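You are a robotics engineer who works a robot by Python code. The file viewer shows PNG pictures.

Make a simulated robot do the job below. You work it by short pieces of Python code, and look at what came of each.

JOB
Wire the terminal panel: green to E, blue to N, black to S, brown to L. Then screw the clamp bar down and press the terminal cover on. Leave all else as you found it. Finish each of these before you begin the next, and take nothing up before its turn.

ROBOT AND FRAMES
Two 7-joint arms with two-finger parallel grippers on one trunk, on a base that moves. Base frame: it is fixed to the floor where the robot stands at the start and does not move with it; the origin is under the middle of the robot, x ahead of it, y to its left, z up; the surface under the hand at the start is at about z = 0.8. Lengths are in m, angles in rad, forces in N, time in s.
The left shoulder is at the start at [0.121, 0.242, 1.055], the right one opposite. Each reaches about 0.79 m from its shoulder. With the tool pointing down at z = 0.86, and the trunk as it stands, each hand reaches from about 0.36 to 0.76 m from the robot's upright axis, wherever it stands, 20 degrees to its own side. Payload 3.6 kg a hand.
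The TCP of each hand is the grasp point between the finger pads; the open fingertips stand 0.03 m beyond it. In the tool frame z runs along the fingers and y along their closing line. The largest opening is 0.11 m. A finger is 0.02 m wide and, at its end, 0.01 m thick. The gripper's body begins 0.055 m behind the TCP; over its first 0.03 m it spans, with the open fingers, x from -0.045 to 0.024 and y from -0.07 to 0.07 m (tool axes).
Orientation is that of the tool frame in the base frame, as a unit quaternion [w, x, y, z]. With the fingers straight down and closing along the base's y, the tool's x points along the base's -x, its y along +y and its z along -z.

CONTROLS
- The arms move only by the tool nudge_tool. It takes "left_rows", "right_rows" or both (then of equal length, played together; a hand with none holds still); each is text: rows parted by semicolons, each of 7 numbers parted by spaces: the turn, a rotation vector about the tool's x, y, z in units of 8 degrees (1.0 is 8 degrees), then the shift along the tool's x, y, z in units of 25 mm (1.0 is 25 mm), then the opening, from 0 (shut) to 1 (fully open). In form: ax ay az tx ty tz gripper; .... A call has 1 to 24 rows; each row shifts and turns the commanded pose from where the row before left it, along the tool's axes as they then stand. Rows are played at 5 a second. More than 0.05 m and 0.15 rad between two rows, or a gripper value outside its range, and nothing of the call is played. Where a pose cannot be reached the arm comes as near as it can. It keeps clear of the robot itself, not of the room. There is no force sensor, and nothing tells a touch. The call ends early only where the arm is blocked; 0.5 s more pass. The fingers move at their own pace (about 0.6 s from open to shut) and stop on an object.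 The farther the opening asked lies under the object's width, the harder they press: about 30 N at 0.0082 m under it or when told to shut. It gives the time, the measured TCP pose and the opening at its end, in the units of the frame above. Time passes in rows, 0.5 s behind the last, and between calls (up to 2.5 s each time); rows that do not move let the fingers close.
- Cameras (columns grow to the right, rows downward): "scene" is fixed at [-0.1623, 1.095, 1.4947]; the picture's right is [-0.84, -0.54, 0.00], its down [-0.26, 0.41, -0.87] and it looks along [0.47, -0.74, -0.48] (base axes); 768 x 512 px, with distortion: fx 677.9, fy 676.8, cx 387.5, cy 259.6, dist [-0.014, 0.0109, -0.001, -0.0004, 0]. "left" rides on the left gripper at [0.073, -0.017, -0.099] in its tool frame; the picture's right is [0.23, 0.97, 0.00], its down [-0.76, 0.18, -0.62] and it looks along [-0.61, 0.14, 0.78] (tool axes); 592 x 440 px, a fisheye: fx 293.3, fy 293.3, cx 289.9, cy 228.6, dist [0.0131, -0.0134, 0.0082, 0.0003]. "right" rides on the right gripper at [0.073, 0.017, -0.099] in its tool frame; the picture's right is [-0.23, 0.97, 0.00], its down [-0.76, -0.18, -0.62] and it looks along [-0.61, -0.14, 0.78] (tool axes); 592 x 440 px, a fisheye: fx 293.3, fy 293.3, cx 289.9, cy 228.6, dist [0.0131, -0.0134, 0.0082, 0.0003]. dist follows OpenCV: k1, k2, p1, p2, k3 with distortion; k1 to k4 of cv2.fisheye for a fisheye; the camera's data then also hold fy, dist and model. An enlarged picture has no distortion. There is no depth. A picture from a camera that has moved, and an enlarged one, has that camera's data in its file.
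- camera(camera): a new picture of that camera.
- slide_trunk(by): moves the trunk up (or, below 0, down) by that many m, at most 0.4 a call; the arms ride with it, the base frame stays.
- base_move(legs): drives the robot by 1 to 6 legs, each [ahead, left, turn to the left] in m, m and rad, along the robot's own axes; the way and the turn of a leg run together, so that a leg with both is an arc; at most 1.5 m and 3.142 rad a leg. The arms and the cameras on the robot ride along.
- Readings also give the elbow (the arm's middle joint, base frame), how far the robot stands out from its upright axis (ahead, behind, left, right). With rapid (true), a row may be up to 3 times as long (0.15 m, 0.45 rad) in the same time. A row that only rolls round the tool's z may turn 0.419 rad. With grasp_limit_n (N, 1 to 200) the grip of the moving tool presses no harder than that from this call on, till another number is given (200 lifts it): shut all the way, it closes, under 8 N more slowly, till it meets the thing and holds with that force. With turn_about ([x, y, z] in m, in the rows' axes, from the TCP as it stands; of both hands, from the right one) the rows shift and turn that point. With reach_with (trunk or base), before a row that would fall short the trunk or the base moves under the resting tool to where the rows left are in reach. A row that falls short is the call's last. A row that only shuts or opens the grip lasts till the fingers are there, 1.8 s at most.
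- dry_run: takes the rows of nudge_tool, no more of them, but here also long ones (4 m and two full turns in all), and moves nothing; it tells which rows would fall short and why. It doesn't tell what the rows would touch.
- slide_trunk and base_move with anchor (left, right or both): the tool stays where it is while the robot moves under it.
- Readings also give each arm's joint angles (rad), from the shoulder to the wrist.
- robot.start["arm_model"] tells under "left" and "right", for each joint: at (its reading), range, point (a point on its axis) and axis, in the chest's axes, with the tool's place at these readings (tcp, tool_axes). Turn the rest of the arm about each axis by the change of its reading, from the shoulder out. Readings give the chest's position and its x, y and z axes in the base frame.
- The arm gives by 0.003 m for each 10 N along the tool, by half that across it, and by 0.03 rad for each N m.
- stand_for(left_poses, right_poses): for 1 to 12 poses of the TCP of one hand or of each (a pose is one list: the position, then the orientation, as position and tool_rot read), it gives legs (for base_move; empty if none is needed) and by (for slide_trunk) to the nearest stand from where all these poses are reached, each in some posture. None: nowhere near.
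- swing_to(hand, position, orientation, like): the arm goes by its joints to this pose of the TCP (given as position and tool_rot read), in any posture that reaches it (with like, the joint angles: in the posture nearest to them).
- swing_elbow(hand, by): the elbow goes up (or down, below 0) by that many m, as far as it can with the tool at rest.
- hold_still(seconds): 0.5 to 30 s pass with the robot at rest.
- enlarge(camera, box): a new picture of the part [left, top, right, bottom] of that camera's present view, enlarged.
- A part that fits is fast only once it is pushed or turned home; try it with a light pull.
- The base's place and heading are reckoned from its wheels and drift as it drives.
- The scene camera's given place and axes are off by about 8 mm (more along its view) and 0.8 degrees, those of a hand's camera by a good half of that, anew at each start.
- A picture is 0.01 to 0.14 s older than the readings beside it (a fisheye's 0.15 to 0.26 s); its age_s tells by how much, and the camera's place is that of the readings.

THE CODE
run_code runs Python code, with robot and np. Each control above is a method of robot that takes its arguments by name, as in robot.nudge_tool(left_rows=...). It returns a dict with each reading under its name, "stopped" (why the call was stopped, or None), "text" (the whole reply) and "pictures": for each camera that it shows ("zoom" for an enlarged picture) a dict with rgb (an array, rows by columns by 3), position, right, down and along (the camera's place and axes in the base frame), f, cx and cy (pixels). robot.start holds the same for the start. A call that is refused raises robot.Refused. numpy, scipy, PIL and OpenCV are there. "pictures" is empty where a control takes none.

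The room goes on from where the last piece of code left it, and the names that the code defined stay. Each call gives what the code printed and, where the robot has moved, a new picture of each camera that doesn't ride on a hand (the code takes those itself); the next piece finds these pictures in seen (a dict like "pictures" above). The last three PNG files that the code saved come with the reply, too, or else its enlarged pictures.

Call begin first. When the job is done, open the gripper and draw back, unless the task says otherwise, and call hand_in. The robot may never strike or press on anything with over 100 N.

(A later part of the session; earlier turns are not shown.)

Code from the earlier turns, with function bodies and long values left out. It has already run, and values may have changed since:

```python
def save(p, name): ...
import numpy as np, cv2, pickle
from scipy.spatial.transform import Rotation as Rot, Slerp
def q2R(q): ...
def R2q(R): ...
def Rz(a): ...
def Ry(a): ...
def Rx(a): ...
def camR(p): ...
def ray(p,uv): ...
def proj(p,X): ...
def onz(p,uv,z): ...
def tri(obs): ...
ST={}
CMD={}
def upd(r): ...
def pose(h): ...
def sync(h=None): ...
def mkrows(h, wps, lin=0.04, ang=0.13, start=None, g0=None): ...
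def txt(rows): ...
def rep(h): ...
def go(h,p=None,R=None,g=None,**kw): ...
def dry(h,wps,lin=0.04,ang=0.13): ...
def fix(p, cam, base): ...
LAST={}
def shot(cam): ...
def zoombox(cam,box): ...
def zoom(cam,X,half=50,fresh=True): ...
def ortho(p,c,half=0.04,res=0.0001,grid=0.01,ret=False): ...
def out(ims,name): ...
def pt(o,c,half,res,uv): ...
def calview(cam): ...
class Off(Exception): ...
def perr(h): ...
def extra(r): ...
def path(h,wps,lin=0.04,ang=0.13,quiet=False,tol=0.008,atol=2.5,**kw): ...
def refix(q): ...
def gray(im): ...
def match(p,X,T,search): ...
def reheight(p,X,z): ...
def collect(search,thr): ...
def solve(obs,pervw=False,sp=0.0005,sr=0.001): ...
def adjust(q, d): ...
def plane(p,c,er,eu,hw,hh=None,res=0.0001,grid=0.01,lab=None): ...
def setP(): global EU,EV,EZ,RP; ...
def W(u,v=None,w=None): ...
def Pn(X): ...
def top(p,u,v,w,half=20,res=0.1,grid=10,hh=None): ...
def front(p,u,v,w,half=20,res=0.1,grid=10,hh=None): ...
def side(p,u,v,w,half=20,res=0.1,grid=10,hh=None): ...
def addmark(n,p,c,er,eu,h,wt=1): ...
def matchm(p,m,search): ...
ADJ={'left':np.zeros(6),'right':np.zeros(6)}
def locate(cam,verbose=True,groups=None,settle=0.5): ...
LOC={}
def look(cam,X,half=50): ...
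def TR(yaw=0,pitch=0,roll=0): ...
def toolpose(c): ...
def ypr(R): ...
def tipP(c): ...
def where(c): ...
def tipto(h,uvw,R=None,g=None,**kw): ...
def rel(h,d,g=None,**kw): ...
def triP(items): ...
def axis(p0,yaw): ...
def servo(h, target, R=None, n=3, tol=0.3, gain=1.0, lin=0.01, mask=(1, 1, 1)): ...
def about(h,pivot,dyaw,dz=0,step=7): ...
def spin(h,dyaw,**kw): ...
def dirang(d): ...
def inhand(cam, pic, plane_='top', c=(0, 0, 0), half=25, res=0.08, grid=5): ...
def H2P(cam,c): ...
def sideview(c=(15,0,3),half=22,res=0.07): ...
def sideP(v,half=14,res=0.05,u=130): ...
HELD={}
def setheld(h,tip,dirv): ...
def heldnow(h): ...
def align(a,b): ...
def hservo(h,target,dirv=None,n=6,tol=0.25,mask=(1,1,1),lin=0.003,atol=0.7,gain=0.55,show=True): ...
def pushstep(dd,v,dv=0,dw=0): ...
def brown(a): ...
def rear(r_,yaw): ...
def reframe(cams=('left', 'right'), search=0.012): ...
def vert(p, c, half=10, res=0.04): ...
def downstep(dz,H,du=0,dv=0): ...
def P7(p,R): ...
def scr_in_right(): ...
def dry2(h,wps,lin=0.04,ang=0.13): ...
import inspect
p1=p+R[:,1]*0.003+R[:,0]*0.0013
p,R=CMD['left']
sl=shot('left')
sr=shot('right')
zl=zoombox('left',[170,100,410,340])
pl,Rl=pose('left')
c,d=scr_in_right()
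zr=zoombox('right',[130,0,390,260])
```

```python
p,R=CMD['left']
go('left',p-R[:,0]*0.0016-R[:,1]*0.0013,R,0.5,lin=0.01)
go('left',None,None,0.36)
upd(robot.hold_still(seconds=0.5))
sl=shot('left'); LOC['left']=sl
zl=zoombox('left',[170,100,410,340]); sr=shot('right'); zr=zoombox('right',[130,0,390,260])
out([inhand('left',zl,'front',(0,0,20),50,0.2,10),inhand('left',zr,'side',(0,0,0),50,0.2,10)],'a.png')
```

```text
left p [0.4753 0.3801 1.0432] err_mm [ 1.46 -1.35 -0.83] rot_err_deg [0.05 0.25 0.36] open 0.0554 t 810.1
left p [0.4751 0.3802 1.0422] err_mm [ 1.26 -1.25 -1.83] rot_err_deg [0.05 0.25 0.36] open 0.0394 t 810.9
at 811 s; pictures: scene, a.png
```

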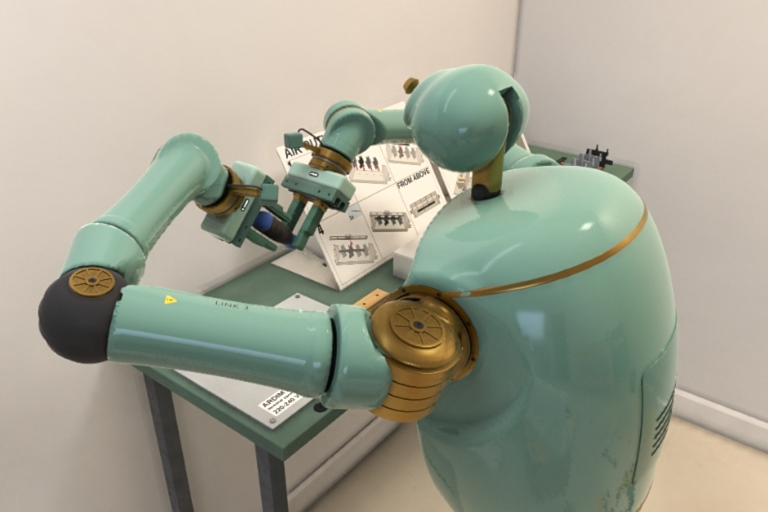

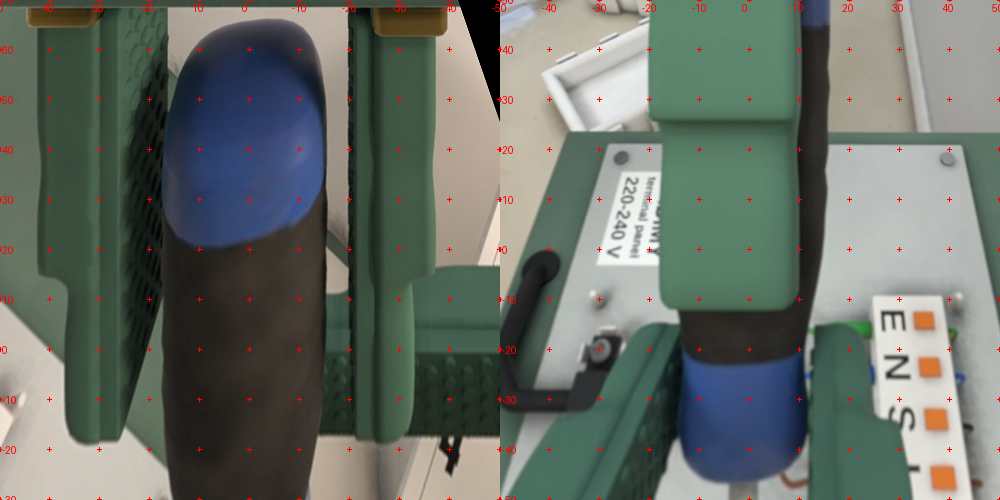

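```python
p,R=CMD['left']
go('left',p+R[:,1]*0.0007+R[:,0]*0.0004,R,0.32)
go('left',None,None,0.0,grasp_limit_n=200)
upd(robot.hold_still(seconds=0.6))
print(ST['left_opening'],ST['right_opening'])
HO=dict(l=tuple(np.copy(x) for x in CMD['left']),r=tuple(np.copy(x) for x in CMD['right']),la=pose('left'),ra=pose('right'),jl=list(ST['left_joint angles']),jr=list(ST['right_joint angles']))
sl=shot('left'); LOC['left']=sl
zl=zoombox('left',[170,100,410,340]); sr=shot('right'); zr=zoombox('right',[130,0,390,260])
out([inhand('left',zl,'front',(0,0,20),50,0.2,10),inhand('left',zr,'side',(0,0,0),50,0.2,10)],'a.png')
```

```text
left p [0.4747 0.3805 1.0437] err_mm [ 1.2  -1.49  0.17] rot_err_deg [0.05 0.25 0.36] open 0.0355 t 812.0
left p [0.4747 0.3801 1.0432] err_mm [ 1.2  -1.89 -0.33] rot_err_deg [0.05 0.25 0.36] open 0.0293 t 812.6
0.0293 0.0263
at 813 s; pictures: scene, a.png
```

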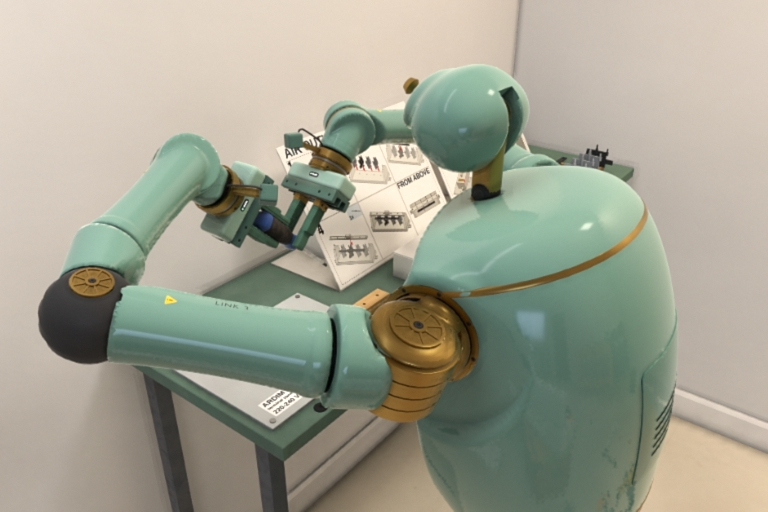

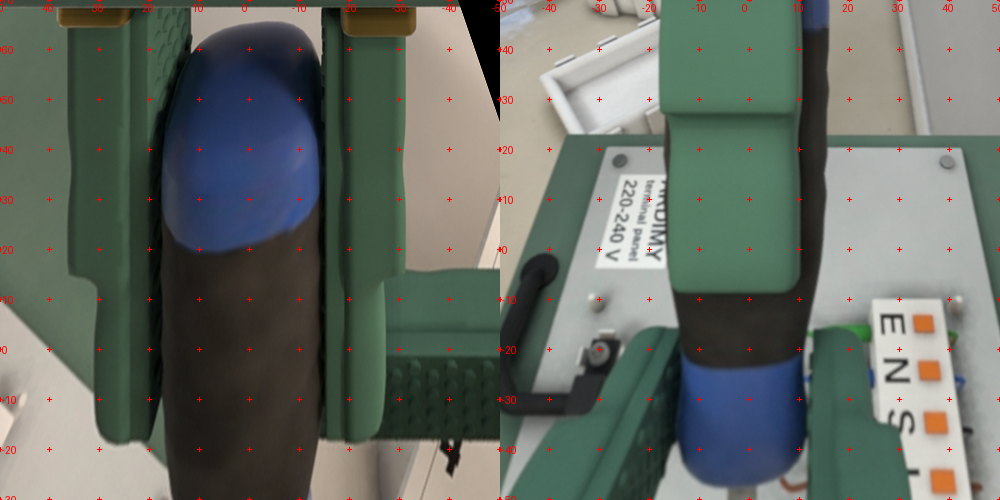

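```python
go('right',None,None,0.45)
p,R=CMD['right']
go('right',p-R[:,2]*0.05,R,0.45,lin=0.015)
upd(robot.hold_still(seconds=0.5))
sl=shot('left'); sr=shot('right'); LOC['left']=sl
out([sl,sr],'a.png'); print(ST['left_opening'])
```

```text
right p [0.4674 0.3199 1.0153] err_mm [ 1.31 -1.2   0.  ] rot_err_deg [-0.11  0.19 -0.11] open 0.049 t 814.1
right p [0.461  0.2861 1.0508] err_mm [-1.36  0.16  0.14] rot_err_deg [-0.11  0.19 -0.11] open 0.049 t 815.4
0.0293
at 816 s; pictures: scene, a.png
```

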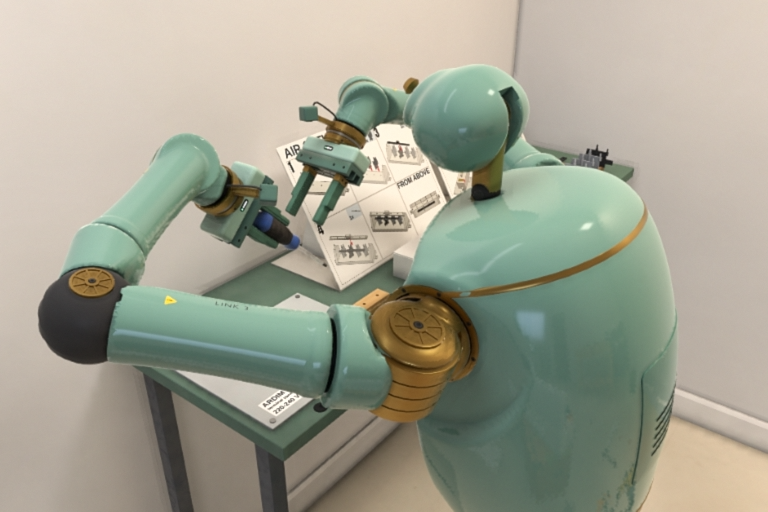

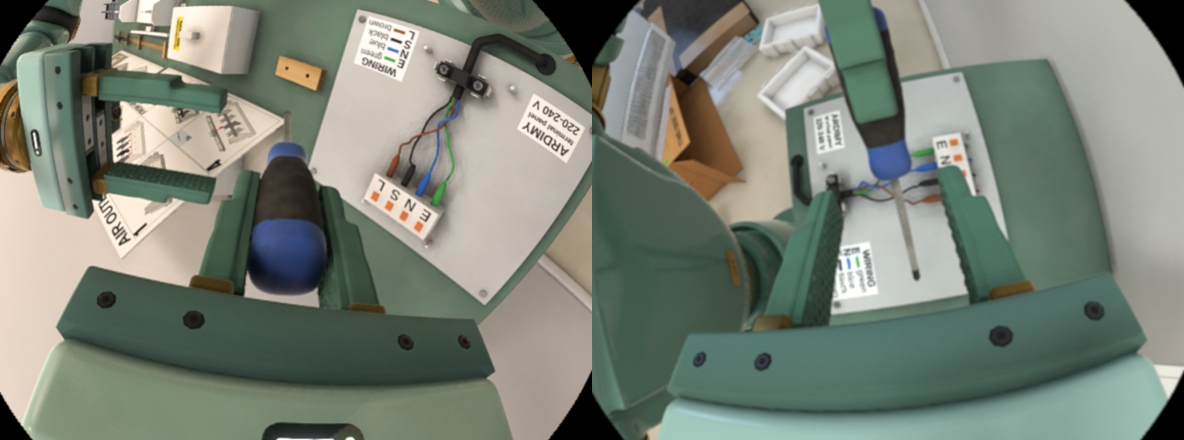

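```python
pl,Rl=pose('left'); tip0=pl+Rl[:,2]*0.177
zl=zoom('left',tip0,30); zr=zoom('right',tip0,30)
out([zl,zr],'a.png')
out([inhand('left',zl,'front',(0,0,-140),20,0.08,5),inhand('left',zr,'side',(0,0,-140),20,0.08,5)],'b.png')
```

```text
at 816 s; pictures: a.png, b.png
```

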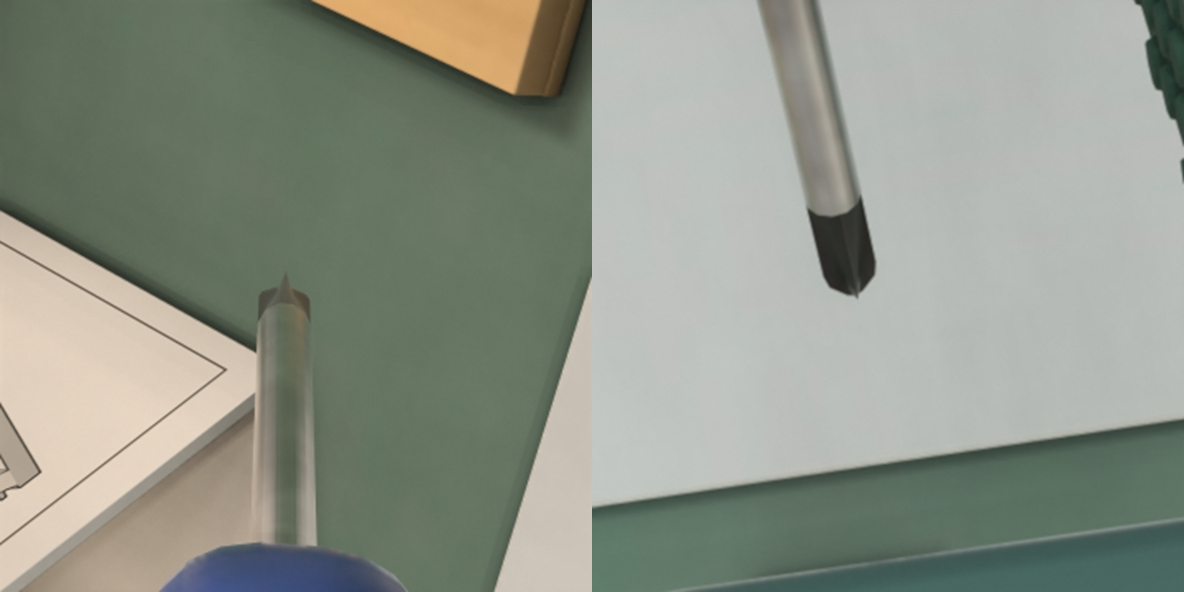

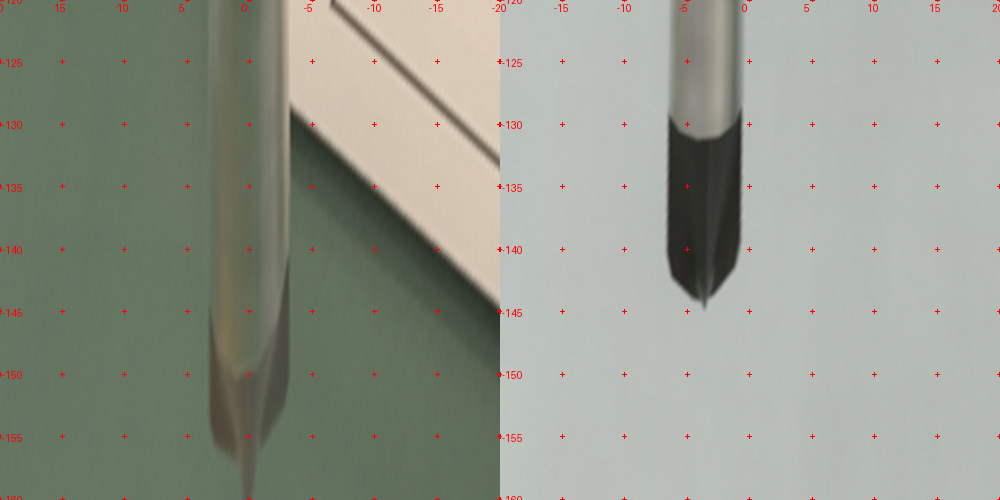

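```python
HELD['left']=(np.array([0.0036,0,0.1735]),np.array([0.018,0,1.0]))
p,R=CMD['right']; HO['r_back']=(p.copy(),R.copy())
wr=[(W(70,-200,250),TR(-60,25),0.45),(W(40,-280,200),TR(0),0)]
print(dry2('right',wr))
path('right',wr)
wl=[(W(80,10,275),TR(0,0,-20),0),(W(60,10,280),TR(0),0)]
print(dry2('left',wl))
```

```text
every row is in reach
True
right p [0.3921 0.0976 1.0052] err_mm [-0.02 -0.05 -0.1 ] rot_err_deg [ 0.11 -0.12  0.21] open 0.0 t 819.3
every row is in reach
True
at 819 s; pictures: scene
```

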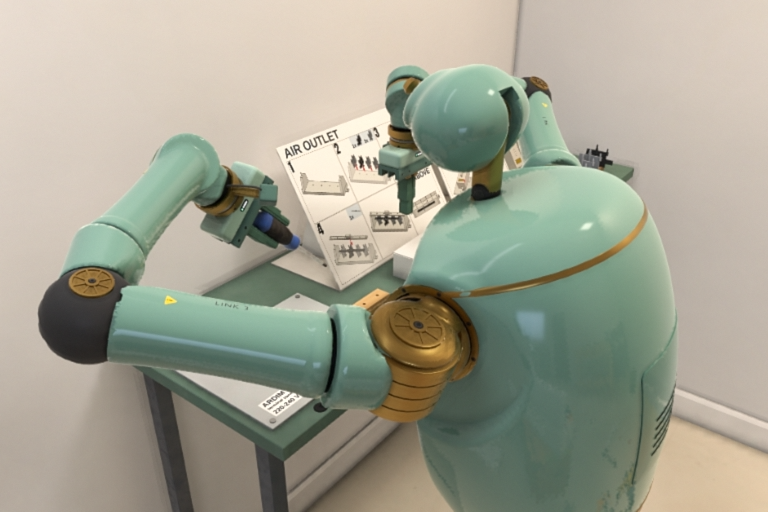

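```python
path('left',wl,lin=0.02,ang=0.08)
print(ST['left_joint angles'],ST['left_elbow'],ST["left joints allow a turn about the tool's z of"], ST['robot x, y, heading'],ST['trunk travel left (down, up)'],ST['stands out'])
print(robot.start['arm_model']['left'])
for v in (18,-18):
    print(v, dry2('left',[(W(0,v,200),TR(0),0)]))
    print(v, dry2('left',[(W(0,v,200),TR(0),0),(W(0,v,200),TR(90),0)]))
    print(v, dry2('left',[(W(0,v,200),TR(0),0),(W(0,v,200),TR(-90),0),(W(0,v,200),TR(-180),0),(W(0,v,200),TR(-270),0)]))
```

```text
left p [0.4447 0.3823 1.0856] err_mm [ 2.12 -1.63  0.3 ] rot_err_deg [-0.1   0.23  0.21] open 0.0293 t 821.9
[2.429, 0.342, -1.548, 1.707, 2.859, -2.101, 2.023] [0.3743, 0.661, 1.2231] [5.061, -1.047] [-0.0022, 0.341, 0.005] [-0.174, 0.589] [0.504, 0.299, 0.375, 0.563]
{'at': [2.04413, 1.29818, -1.27165, 2.3075, 2.8599, -2.40873, 1.99404], 'range': [[-1.15192, 2.96706], [-0.40143, 2.56563], [-2.56563, 2.56563], [0.03491, 2.51327], [-2.86234, 2.86234], [-2.86234, 2.86234], [-3.00197, 3.00197]], 'point': [[0.0193, 0.1736, 0.0001], [0.0193, 0.2416, 0.0001], [0.0417, 0.3318, 0.0117], [0.114, 0.5346, 0.0584], [0.1644, 0.4731, 0.1134], [0.2322, 0.3091, 0.1962], [0.2478, 0.3091, 0.1434]], 'axis': [[0.0, -1.0, -0.0001], [-0.4565, -0.0001, 0.8897], [-0.2396, -0.963, -0.123], [0.6887, -0.0793, -0.7207], [-0.3459, 0.8377, -0.4227], [-0.8992, 0.3549, 0.2558], [-0.2833, 0.0003, 0.959]], 'slides': [False, False, False, False, False, False, False], 'tcp': [0.286, 0.309, 0.014], 'tool_axes': [[-0.959, -0.0011, -0.2833], [-0.001, 1.0, -0.0006], [0.2833, -0.0003, -0.959]]}
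every row is in reach
18 True
every row is in reach
18 True
every row is in reach
18 True
every row is in reach
-18 True
left hand would fall short: row 16 (row 16: joint 5, 7 at its end (1 is at the shoulder); short by 0.003 m and 0.07 rad; another posture of the arm reaches the last pose; with reach_with the robot looks for a place from which the rows are in reach)
-18 False
every row is in reach
-18 True
at 822 s; pictures: scene
```

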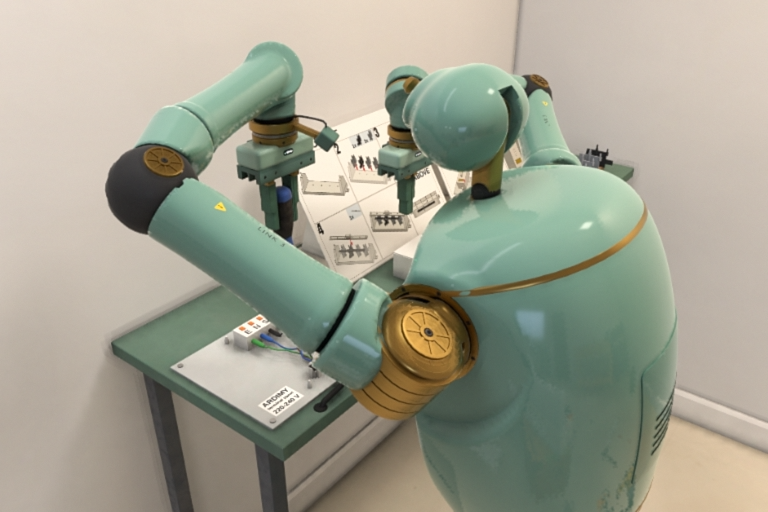

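```python
def drv(tipP_,yaw,Rfix=None):
    # tool pose that has the driver axis vertical with its tip at tipP_
    hp,hd=HELD['left']; hd=hd/np.linalg.norm(hd)
    Q=align(hd,np.array([0,0,1.0]))   # tool-frame rotation taking driver axis to tool z
    R=TR(yaw)@Q
    return W(tipP_)-R@hp,R
p,R=drv((0,18.1,50),0)
print(R@HELD['left'][1], Pn(p))
wr=[(W(20,-230,140),TR(25,0,10),0),(W(15,-195,80),TR(35,0,15),0)]
print(dry2('right',wr))
```

```text
[-0.      0.     -1.0002] [  0.4769  18.1    223.5367]
every row is in reach
True
at 822 s; pictures: scene
```

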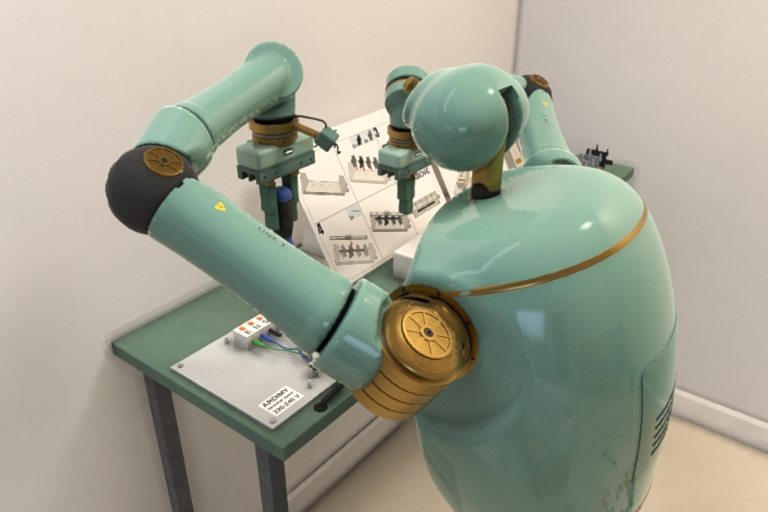

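```python
go('left',p,R,lin=0.02)
path('right',wr,lin=0.03)
locate('left'); locate('right')
X=W(0,10,35)
zl=zoom('left',X,45,fresh=False); zr=zoom('right',X,60,fresh=False)
out([LAST['left'],LAST['right']],'a.png'); out([zl,zr],'b.png')
print(heldnow('left'))
```

```text
left p [0.385  0.398  1.0304] err_mm [ 0.76 -0.26  1.56] rot_err_deg [-0.06  0.12  0.2 ] open 0.0293 t 823.2
right p [0.3765 0.1874 0.8851] err_mm [ 0.28  2.59 -0.2 ] rot_err_deg [ 0.   -0.18 -0.11] open 0.0 t 825.2
loc left ['W1', 'W2', 'A1', 'A2'] d [ 0.31 -0.39 -1.04] [ 0.02  0.03 -0.03] rms 0.01
loc right ['W1', 'W2', 'A2'] d [-0.58 -0.08  0.74] [ 0.01 -0.02 -0.04] rms 0.01
(array([-0.9294, 16.6917, 50.882 ]), array([-0.003 , -0.003 , -1.0002]))
at 826 s; pictures: scene, a.png, b.png
```

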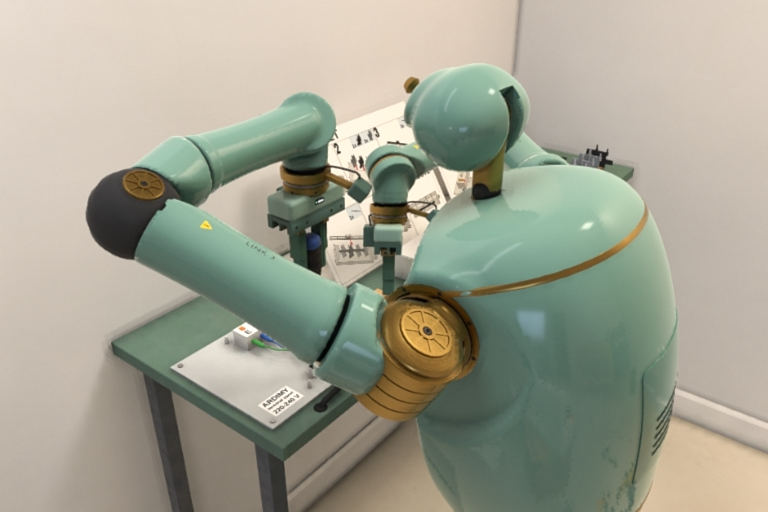

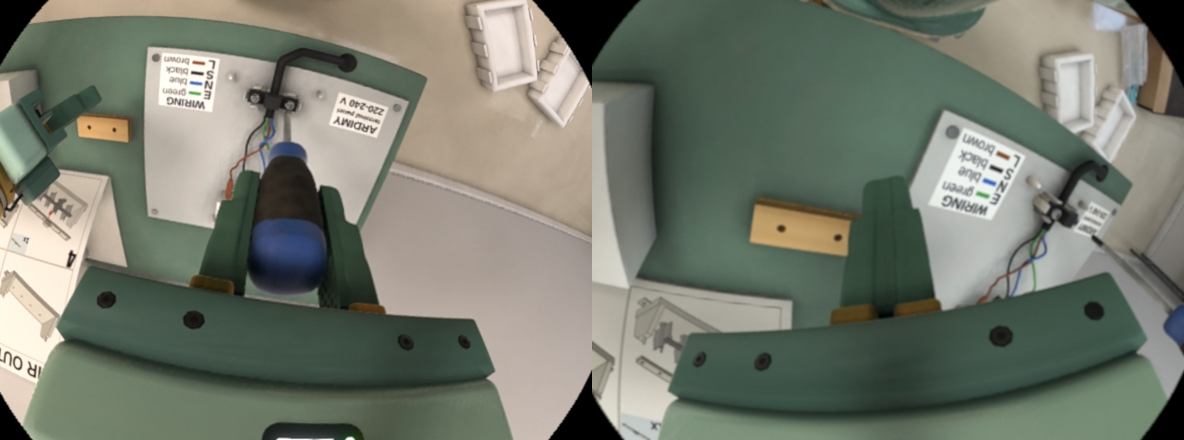

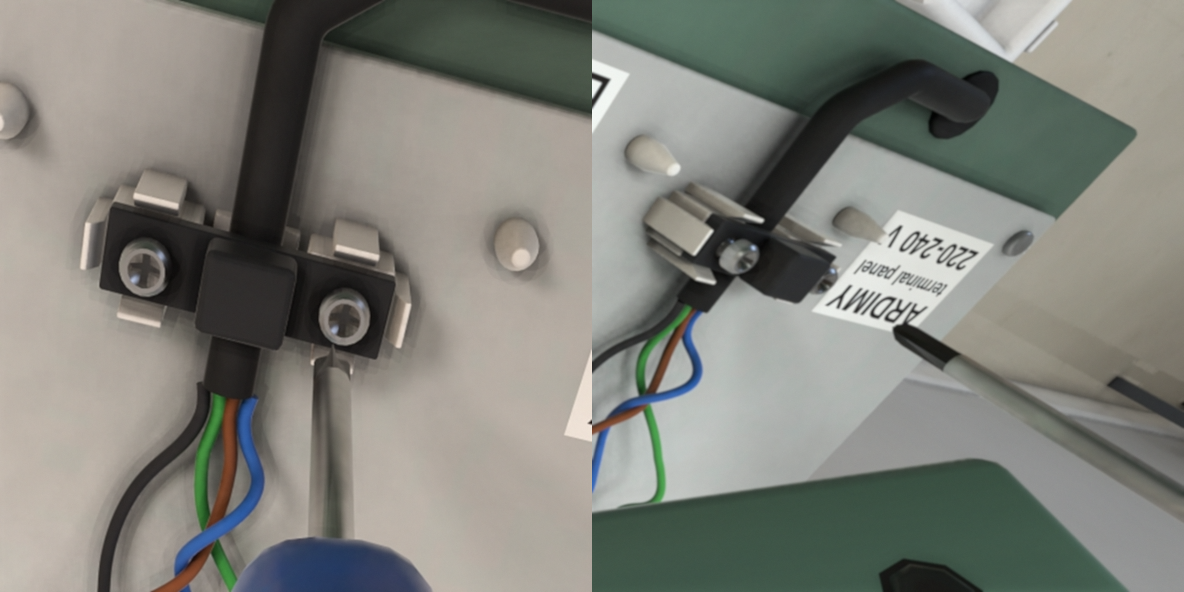

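```python
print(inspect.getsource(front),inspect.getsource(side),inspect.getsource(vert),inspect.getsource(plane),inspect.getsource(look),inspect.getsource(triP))
zl=zoom('left',W(0,17,70),42,fresh=False); zr=zoom('right',W(0,17,70),70,fresh=False)
out([front(zl,0,17,85,45,0.12,5,),side(zr,0,17,85,45,0.12,5)],'a.png')
```

```text
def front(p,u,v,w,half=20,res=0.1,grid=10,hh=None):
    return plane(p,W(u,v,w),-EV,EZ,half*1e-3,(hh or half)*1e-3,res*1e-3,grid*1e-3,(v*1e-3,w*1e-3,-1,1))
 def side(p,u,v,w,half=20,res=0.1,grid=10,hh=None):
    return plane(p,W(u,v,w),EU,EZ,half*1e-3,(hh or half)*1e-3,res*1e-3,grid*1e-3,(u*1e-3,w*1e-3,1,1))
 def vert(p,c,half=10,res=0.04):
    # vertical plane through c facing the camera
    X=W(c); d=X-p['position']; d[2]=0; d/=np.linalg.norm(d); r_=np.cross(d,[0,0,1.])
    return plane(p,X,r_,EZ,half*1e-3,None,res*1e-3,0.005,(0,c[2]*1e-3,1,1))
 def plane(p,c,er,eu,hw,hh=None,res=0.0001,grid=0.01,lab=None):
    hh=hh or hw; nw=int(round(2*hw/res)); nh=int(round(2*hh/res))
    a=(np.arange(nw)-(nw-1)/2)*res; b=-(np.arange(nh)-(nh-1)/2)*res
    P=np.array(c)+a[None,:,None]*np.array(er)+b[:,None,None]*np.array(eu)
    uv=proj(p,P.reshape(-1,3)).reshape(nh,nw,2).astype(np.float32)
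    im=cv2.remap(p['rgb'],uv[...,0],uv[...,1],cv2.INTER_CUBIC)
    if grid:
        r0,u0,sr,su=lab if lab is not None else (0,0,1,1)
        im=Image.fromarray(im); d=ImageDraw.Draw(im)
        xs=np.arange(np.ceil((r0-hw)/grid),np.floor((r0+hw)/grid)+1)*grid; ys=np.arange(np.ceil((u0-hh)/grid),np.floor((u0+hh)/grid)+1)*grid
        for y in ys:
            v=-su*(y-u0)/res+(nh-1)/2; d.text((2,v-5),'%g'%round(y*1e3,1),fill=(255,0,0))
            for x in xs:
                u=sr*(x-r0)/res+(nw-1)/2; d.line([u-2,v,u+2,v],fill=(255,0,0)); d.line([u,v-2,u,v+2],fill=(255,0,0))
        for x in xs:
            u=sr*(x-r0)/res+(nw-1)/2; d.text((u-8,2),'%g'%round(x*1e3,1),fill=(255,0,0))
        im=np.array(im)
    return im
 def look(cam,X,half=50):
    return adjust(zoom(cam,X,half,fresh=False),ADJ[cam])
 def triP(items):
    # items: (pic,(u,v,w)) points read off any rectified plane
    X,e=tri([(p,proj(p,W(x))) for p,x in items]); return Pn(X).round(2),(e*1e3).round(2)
at 826 s; pictures: a.png
```

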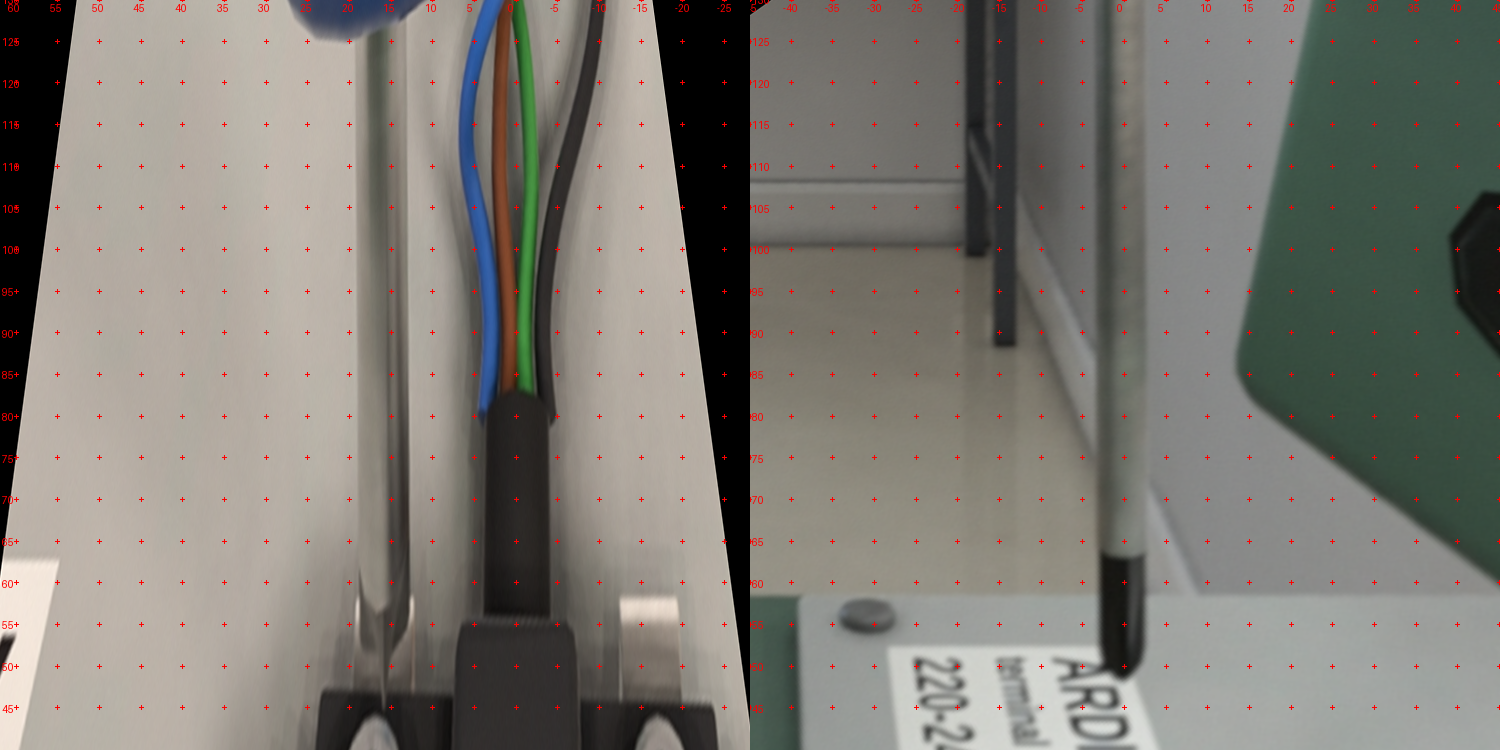

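```python
zl=look('left',W(0,10,40),36); zr=look('right',W(0,10,42),40)
out([front(zl,0,16,55,12,0.04,2),side(zr,0,16,55,12,0.04,2),vert(zr,(0,16,55),12,0.04)],'a.png')
out([top(zl,0,18,25.6,8,0.03,2),top(zl,0,-18,25.6,8,0.03,2),top(zr,0,-18,25.6,8,0.03,2)],'b.png')
```

```text
at 826 s; pictures: a.png, b.png
```

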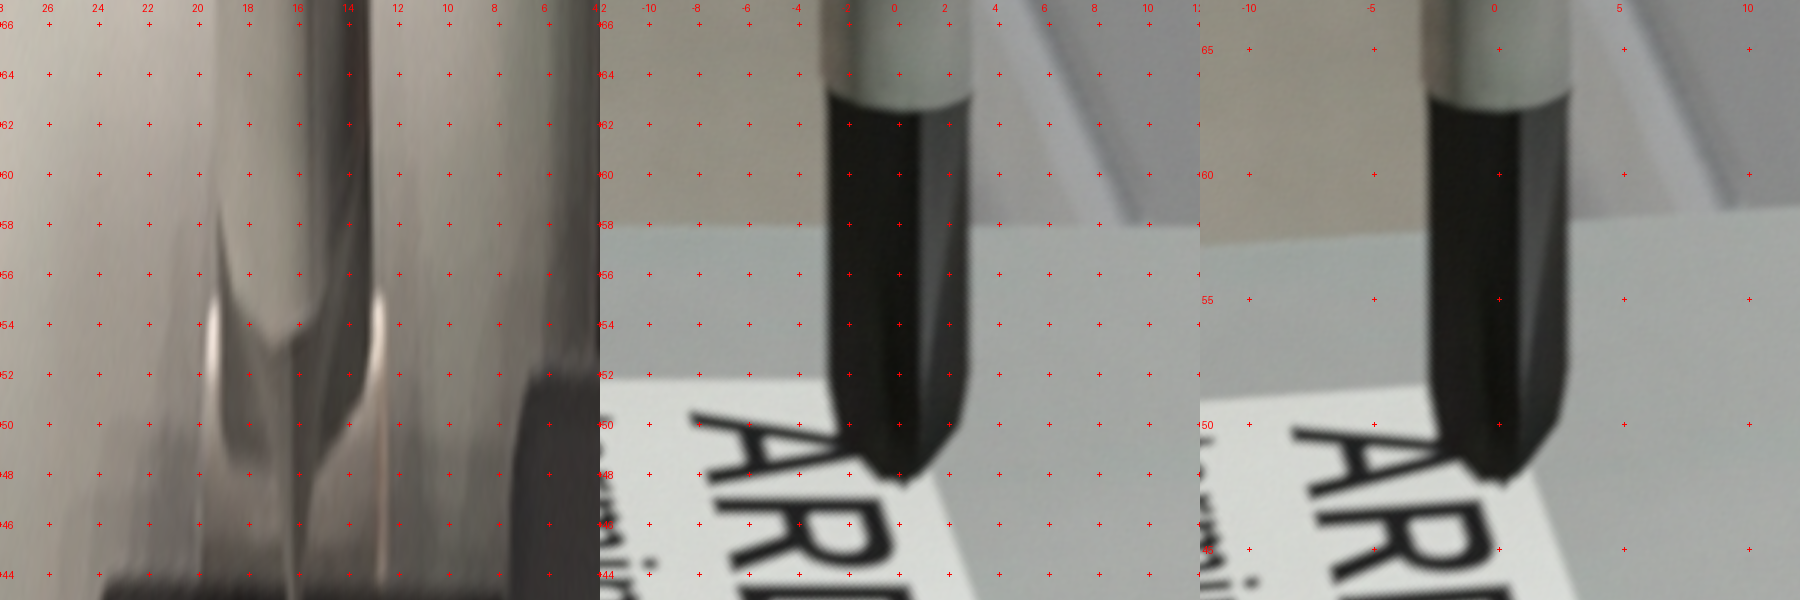

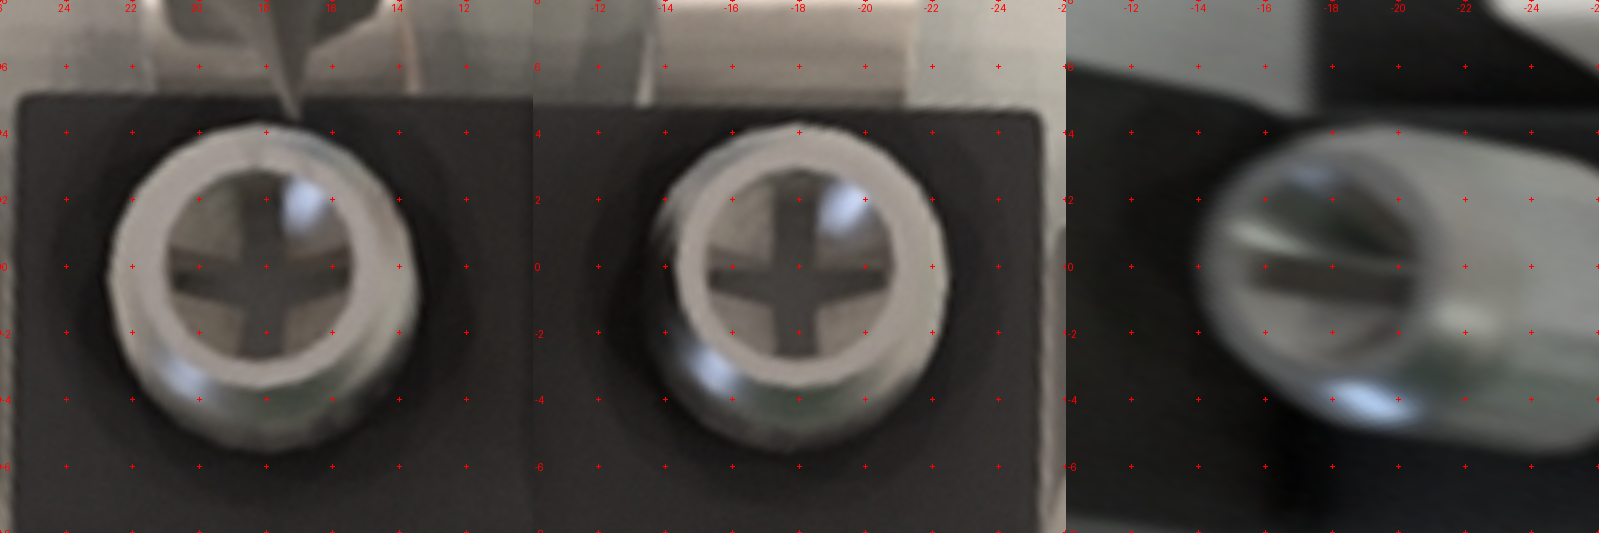

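```python
setheld('left',(0.1,16.1,48.0),(0,-0.002,-1)); print(HELD['left'])
S1=np.array([0.05,18.2]); S2=np.array([0.05,-18.0])
DY=[0.0]
def stroke(tip0,y0,y1,tip1=None,step=7.0,**kw):
    tip0=np.array(tip0,float); tip1=tip0 if tip1 is None else np.array(tip1,float)
    n=max(1,int(np.ceil(abs(y1-y0)/step))); wp=[]
    for i in range(1,n+1):
        p,R=drv(tip0+(tip1-tip0)*i/n,y0+(y1-y0)*i/n); wp.append((p,R,None))
    path('left',wp,quiet=True,**kw); DY[0]=y1
def tipread():
    p,R=pose('left'); return Pn(p+R@HELD['left'][0])
p,R=drv((*S1,35),0); go('left',p,R,lin=0.005)
ims=[]; ims2=[]
for y in (0,-90,-180,-270):
    if y: stroke((*S1,35),DY[0],y)
    locate('left'); locate('right',verbose=False,settle=0)
    t,d=heldnow('left'); print(y,'cam tip',t.round(2),d.round(3),'read',tipread().round(2),ST['left_joint angles'])
    zl=look('left',W(0,18,32),30); zr=look('right',W(0,18,35),30)
    ims.append(side(zr,0,18,35,10,0.05,2)); ims2.append(vert(zl,(*S1,35),10,0.05))
out(ims,'a.png'); out(ims2,'b.png')
```

```text
(array([ 0.0026, -0.0006,  0.1764]), array([0.015 , 0.001 , 0.9999]))
left p [0.3842 0.3975 1.0165] err_mm [ 0.32 -1.67 -0.22] rot_err_deg [-0.01  0.05  0.2 ] open 0.0293 t 827.1
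loc left ['W1', 'W2', 'A1', 'A2'] d [-0.21  0.43 -0.36] [-0.   -0.01 -0.01] rms 0.01
0 cam tip [-0.14 16.94 35.05] [-0.001 -0.001 -1.   ] read [ 0.29 16.52 34.88] [2.344, 0.44, -1.531, 2.084, 2.674, -1.902, 2.159]
loc left ['A1', 'A2', 'E', 'N', 'S', 'L'] d [-0.27  0.51 -0.86] [ 0.01 -0.02  0.05] rms 0.03
-90 cam tip [ 0.04 15.5  34.14] [-0.003 -0.003 -1.   ] read [ 1.86 16.38 34.28] [2.059, 0.393, -1.239, 2.073, 2.768, -2.281, 0.915]
loc left ['W1', 'W2', 'A1', 'A2'] d [-1.21  1.5   0.03] [-0.02  0.   -0.09] rms 0.01
-180 cam tip [-1.   17.29 34.15] [-0.003  0.001 -1.   ] read [ 0.84 17.2  34.48] [2.072, 0.386, -1.253, 2.059, 2.794, -2.292, -0.653]
loc left ['E', 'N', 'S', 'L'] d [ 0.2   0.16 -0.37] [-0.01 -0.02  0.01] rms 0.03
-270 cam tip [-0.01 16.94 34.14] [-0.002  0.003 -1.   ] read [ 1.69 16.49 34.48] [2.073, 0.379, -1.264, 2.066, 2.782, -2.295, -2.21]
at 838 s; pictures: scene, a.png, b.png
```

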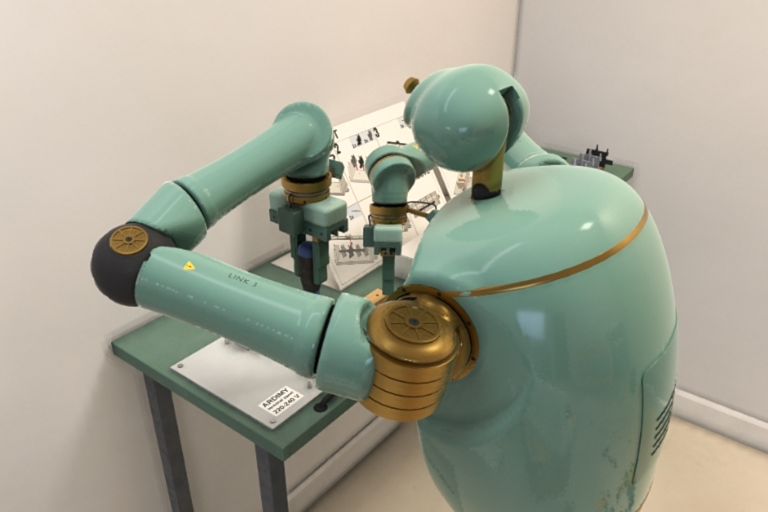

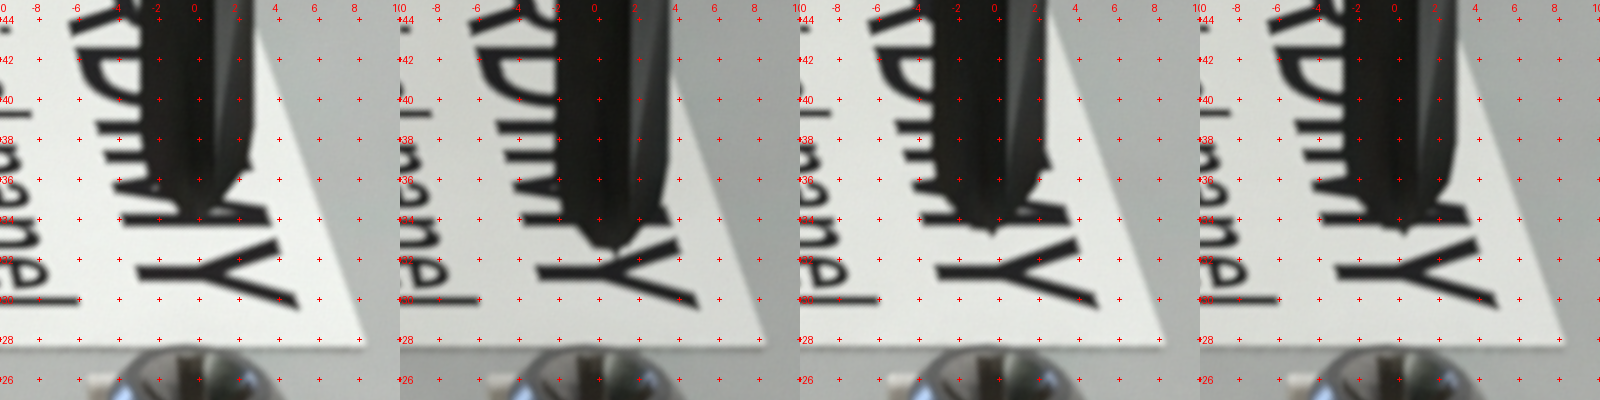

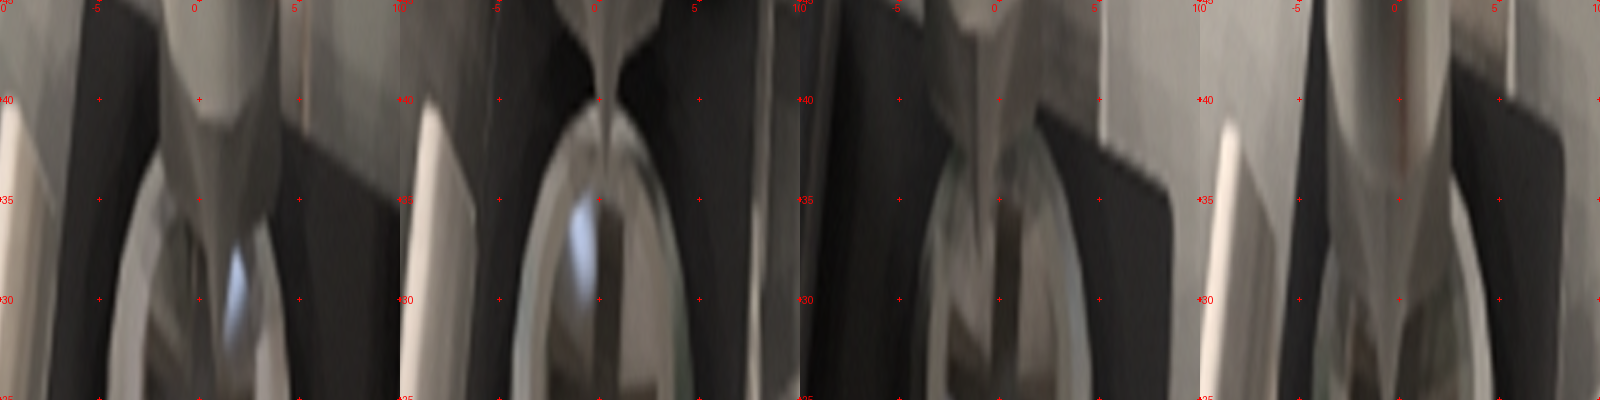

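```python
OFF=np.array([0.2,1.3,0.6])   # cmd - actual of the tip
stroke((*S1,35),DY[0],0,np.array([*S1,35])+OFF)
CT=np.array([*S1,35])+OFF
def tipgo(c,lin=0.003,**kw):
    global CT
    CT=np.array(c,float); p,R=drv(CT,DY[0]); go('left',p,R,lin=lin,quiet=True,**kw)
def tipcam(settle=0.5):
    locate('left',verbose=False,settle=settle); return heldnow('left')[0]
def tipservo(target,n=4,tol=0.35,mask=(1,1,1)):
    for i in range(n+1):
        t=tipcam(); e=(np.array(target)-t)*mask; print('  tip',t.round(2),'cmd',CT.round(2))
        if np.abs(e).max()<tol or i==n: break
        tipgo(CT+np.where(np.abs(e)>1.5,e*0.9,np.where(np.abs(e)>0.2,e*0.7,0)))
    return t
tipservo((*S1,28.5))
locate('right',verbose=False,settle=0)
zl=look('left',W(0,18,28),24); zr=look('right',W(0,18,28),24)
out([side(zr,0,18.2,27,10,0.04,2),front(zl,0,18.2,27,10,0.04,2),zl],'a.png')
```

```text
tip [ 0.34 16.51 34.35] cmd [ 0.25 19.5  35.6 ]
  tip [ 0.63 17.85 29.05] cmd [ 0.05 21.02 30.34]
  tip [-0.15 18.01 28.43] cmd [-0.35 21.26 29.95]
at 849 s; pictures: scene, a.png
```

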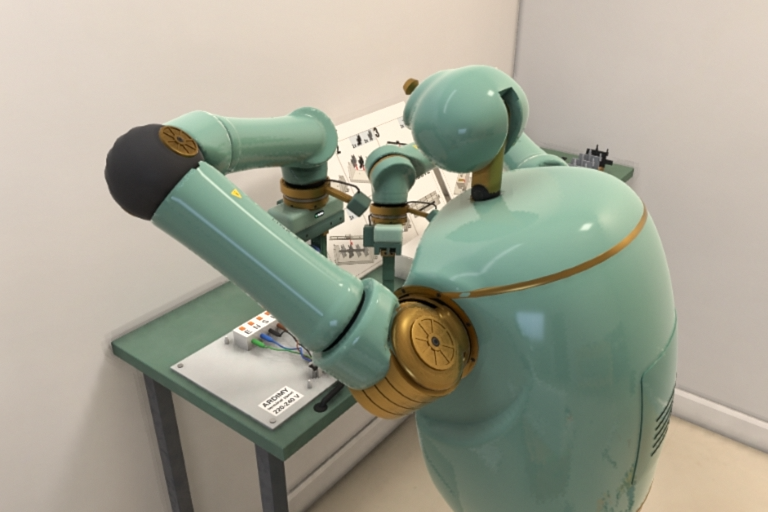

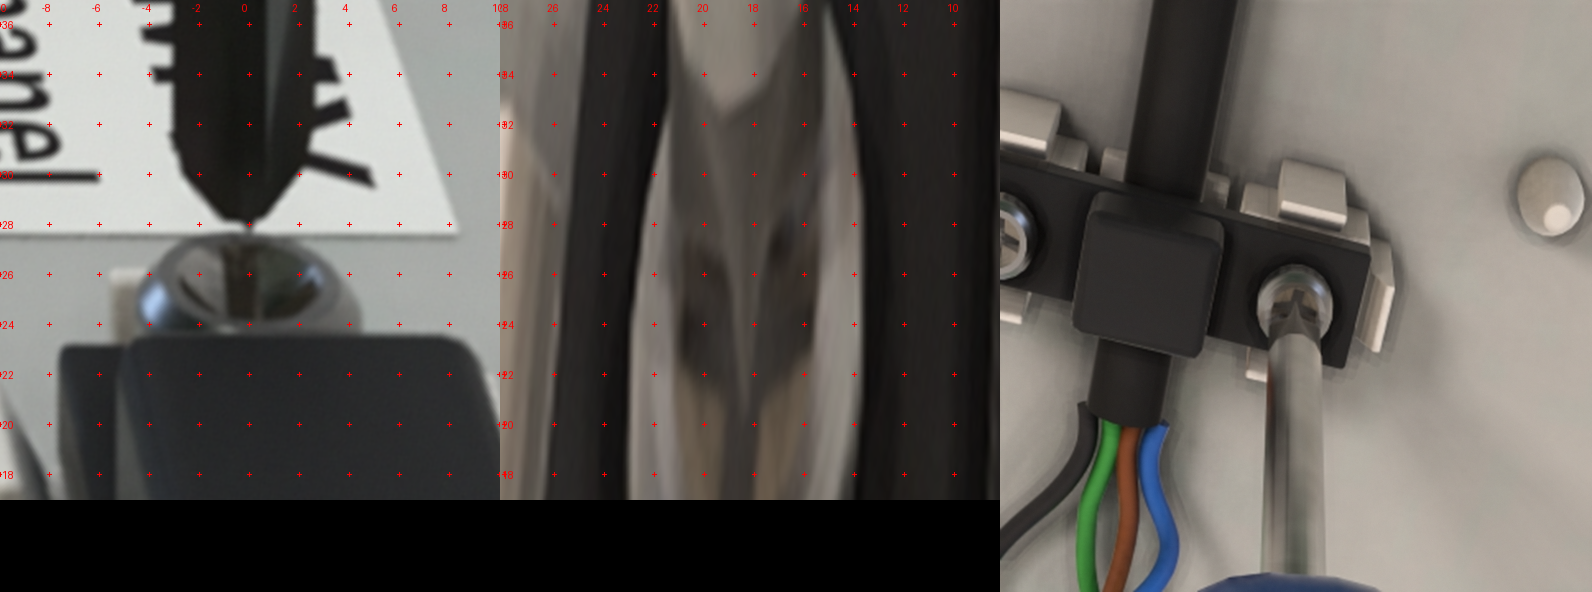

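```python
for i in range(5):
    tipgo(CT+[0,0,-1.6]); t=tipcam(); print(CT.round(2),t.round(2),(CT-t).round(2))
locate('right',verbose=False,settle=0)
zl=look('left',W(0,18,28),24); zr=look('right',W(0,18,28),24)
out([side(zr,0,18.2,29,10,0.04,2),front(zl,0,18.2,27,10,0.04,2),zl],'a.png')
```

```text
[-0.35 21.26 28.35] [ 0.29 18.83 27.25] [-0.64  2.43  1.11]
[-0.35 21.26 26.75] [ 0.09 18.09 25.43] [-0.44  3.17  1.32]
[-0.35 21.26 25.15] [ 0.13 18.25 23.98] [-0.49  3.01  1.17]
[-0.35 21.26 23.55] [ 0.15 18.13 23.64] [-0.5   3.13 -0.09]
[-0.35 21.26 21.95] [ 0.15 18.04 22.71] [-0.5   3.22 -0.76]
at 855 s; pictures: scene, a.png
```

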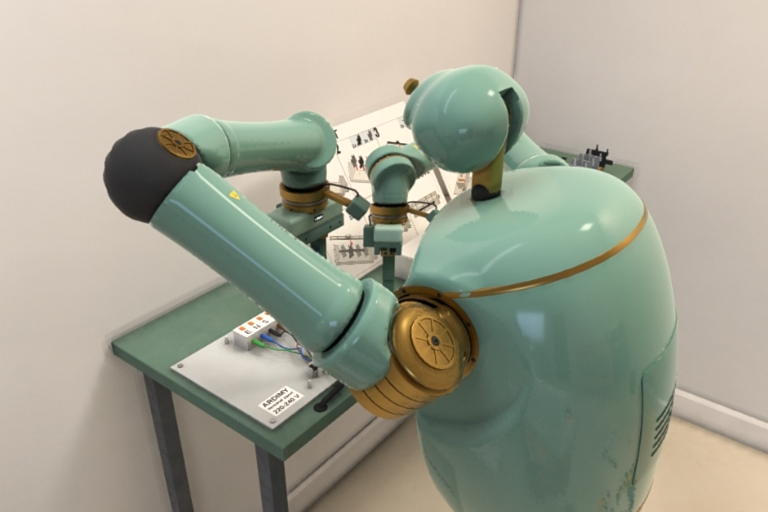

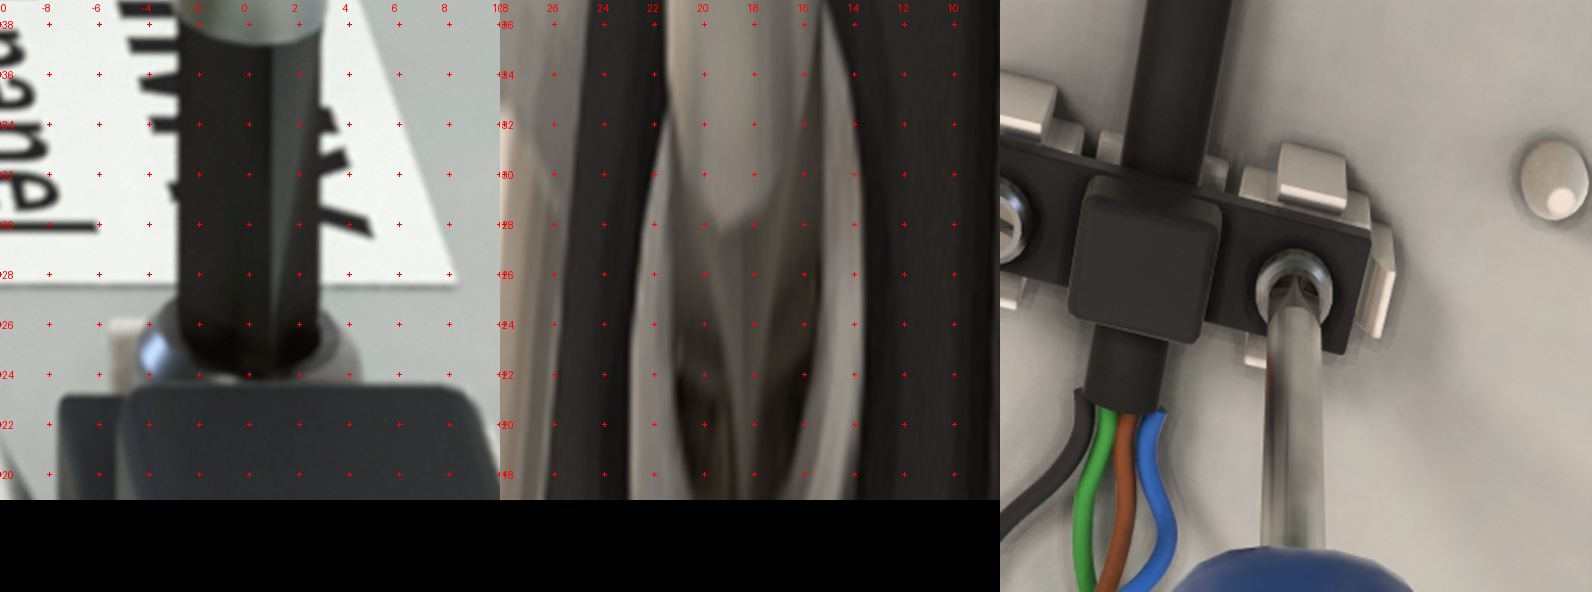

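```python
tipgo(CT+[0,0,-1.6]); t=tipcam(); print(CT.round(2),t.round(2),(CT-t).round(2))
def yawerr():
    R=pose('left')[1]; Rc=CMD['left'][1]
    return np.degrees(Rot.from_matrix(R@Rc.T).as_rotvec()).round(2)
def turn(y1,dc=(0,0,0),**kw):
    global CT
    c1=CT+np.array(dc,float); stroke(CT,DY[0],y1,c1,**kw); CT=c1
def views(S,w=27):
    locate('right',verbose=False,settle=0)
    zl=look('left',W(*S,w),20); zr=look('right',W(*S,w),22)
    return [side(zr,*S,w+2,10,0.05,2),top(zl,*S,w-1.5,10,0.05,2)]
ims=views(S1)
turn(-45,(0,-0.3,-0.1)); t=tipcam(); print(CT.round(2),t.round(2),(CT-t).round(2),yawerr())
ims+=views(S1); out(ims,'a.png')
```

```text
[-0.35 21.26 20.35] [ 0.16 18.04 22.7 ] [-0.52  3.22 -2.35]
[-0.35 20.96 20.25] [-0.05 17.9  22.8 ] [-0.31  3.06 -2.54] [ 0.05 -0.08  0.23]
at 858 s; pictures: scene, a.png
```

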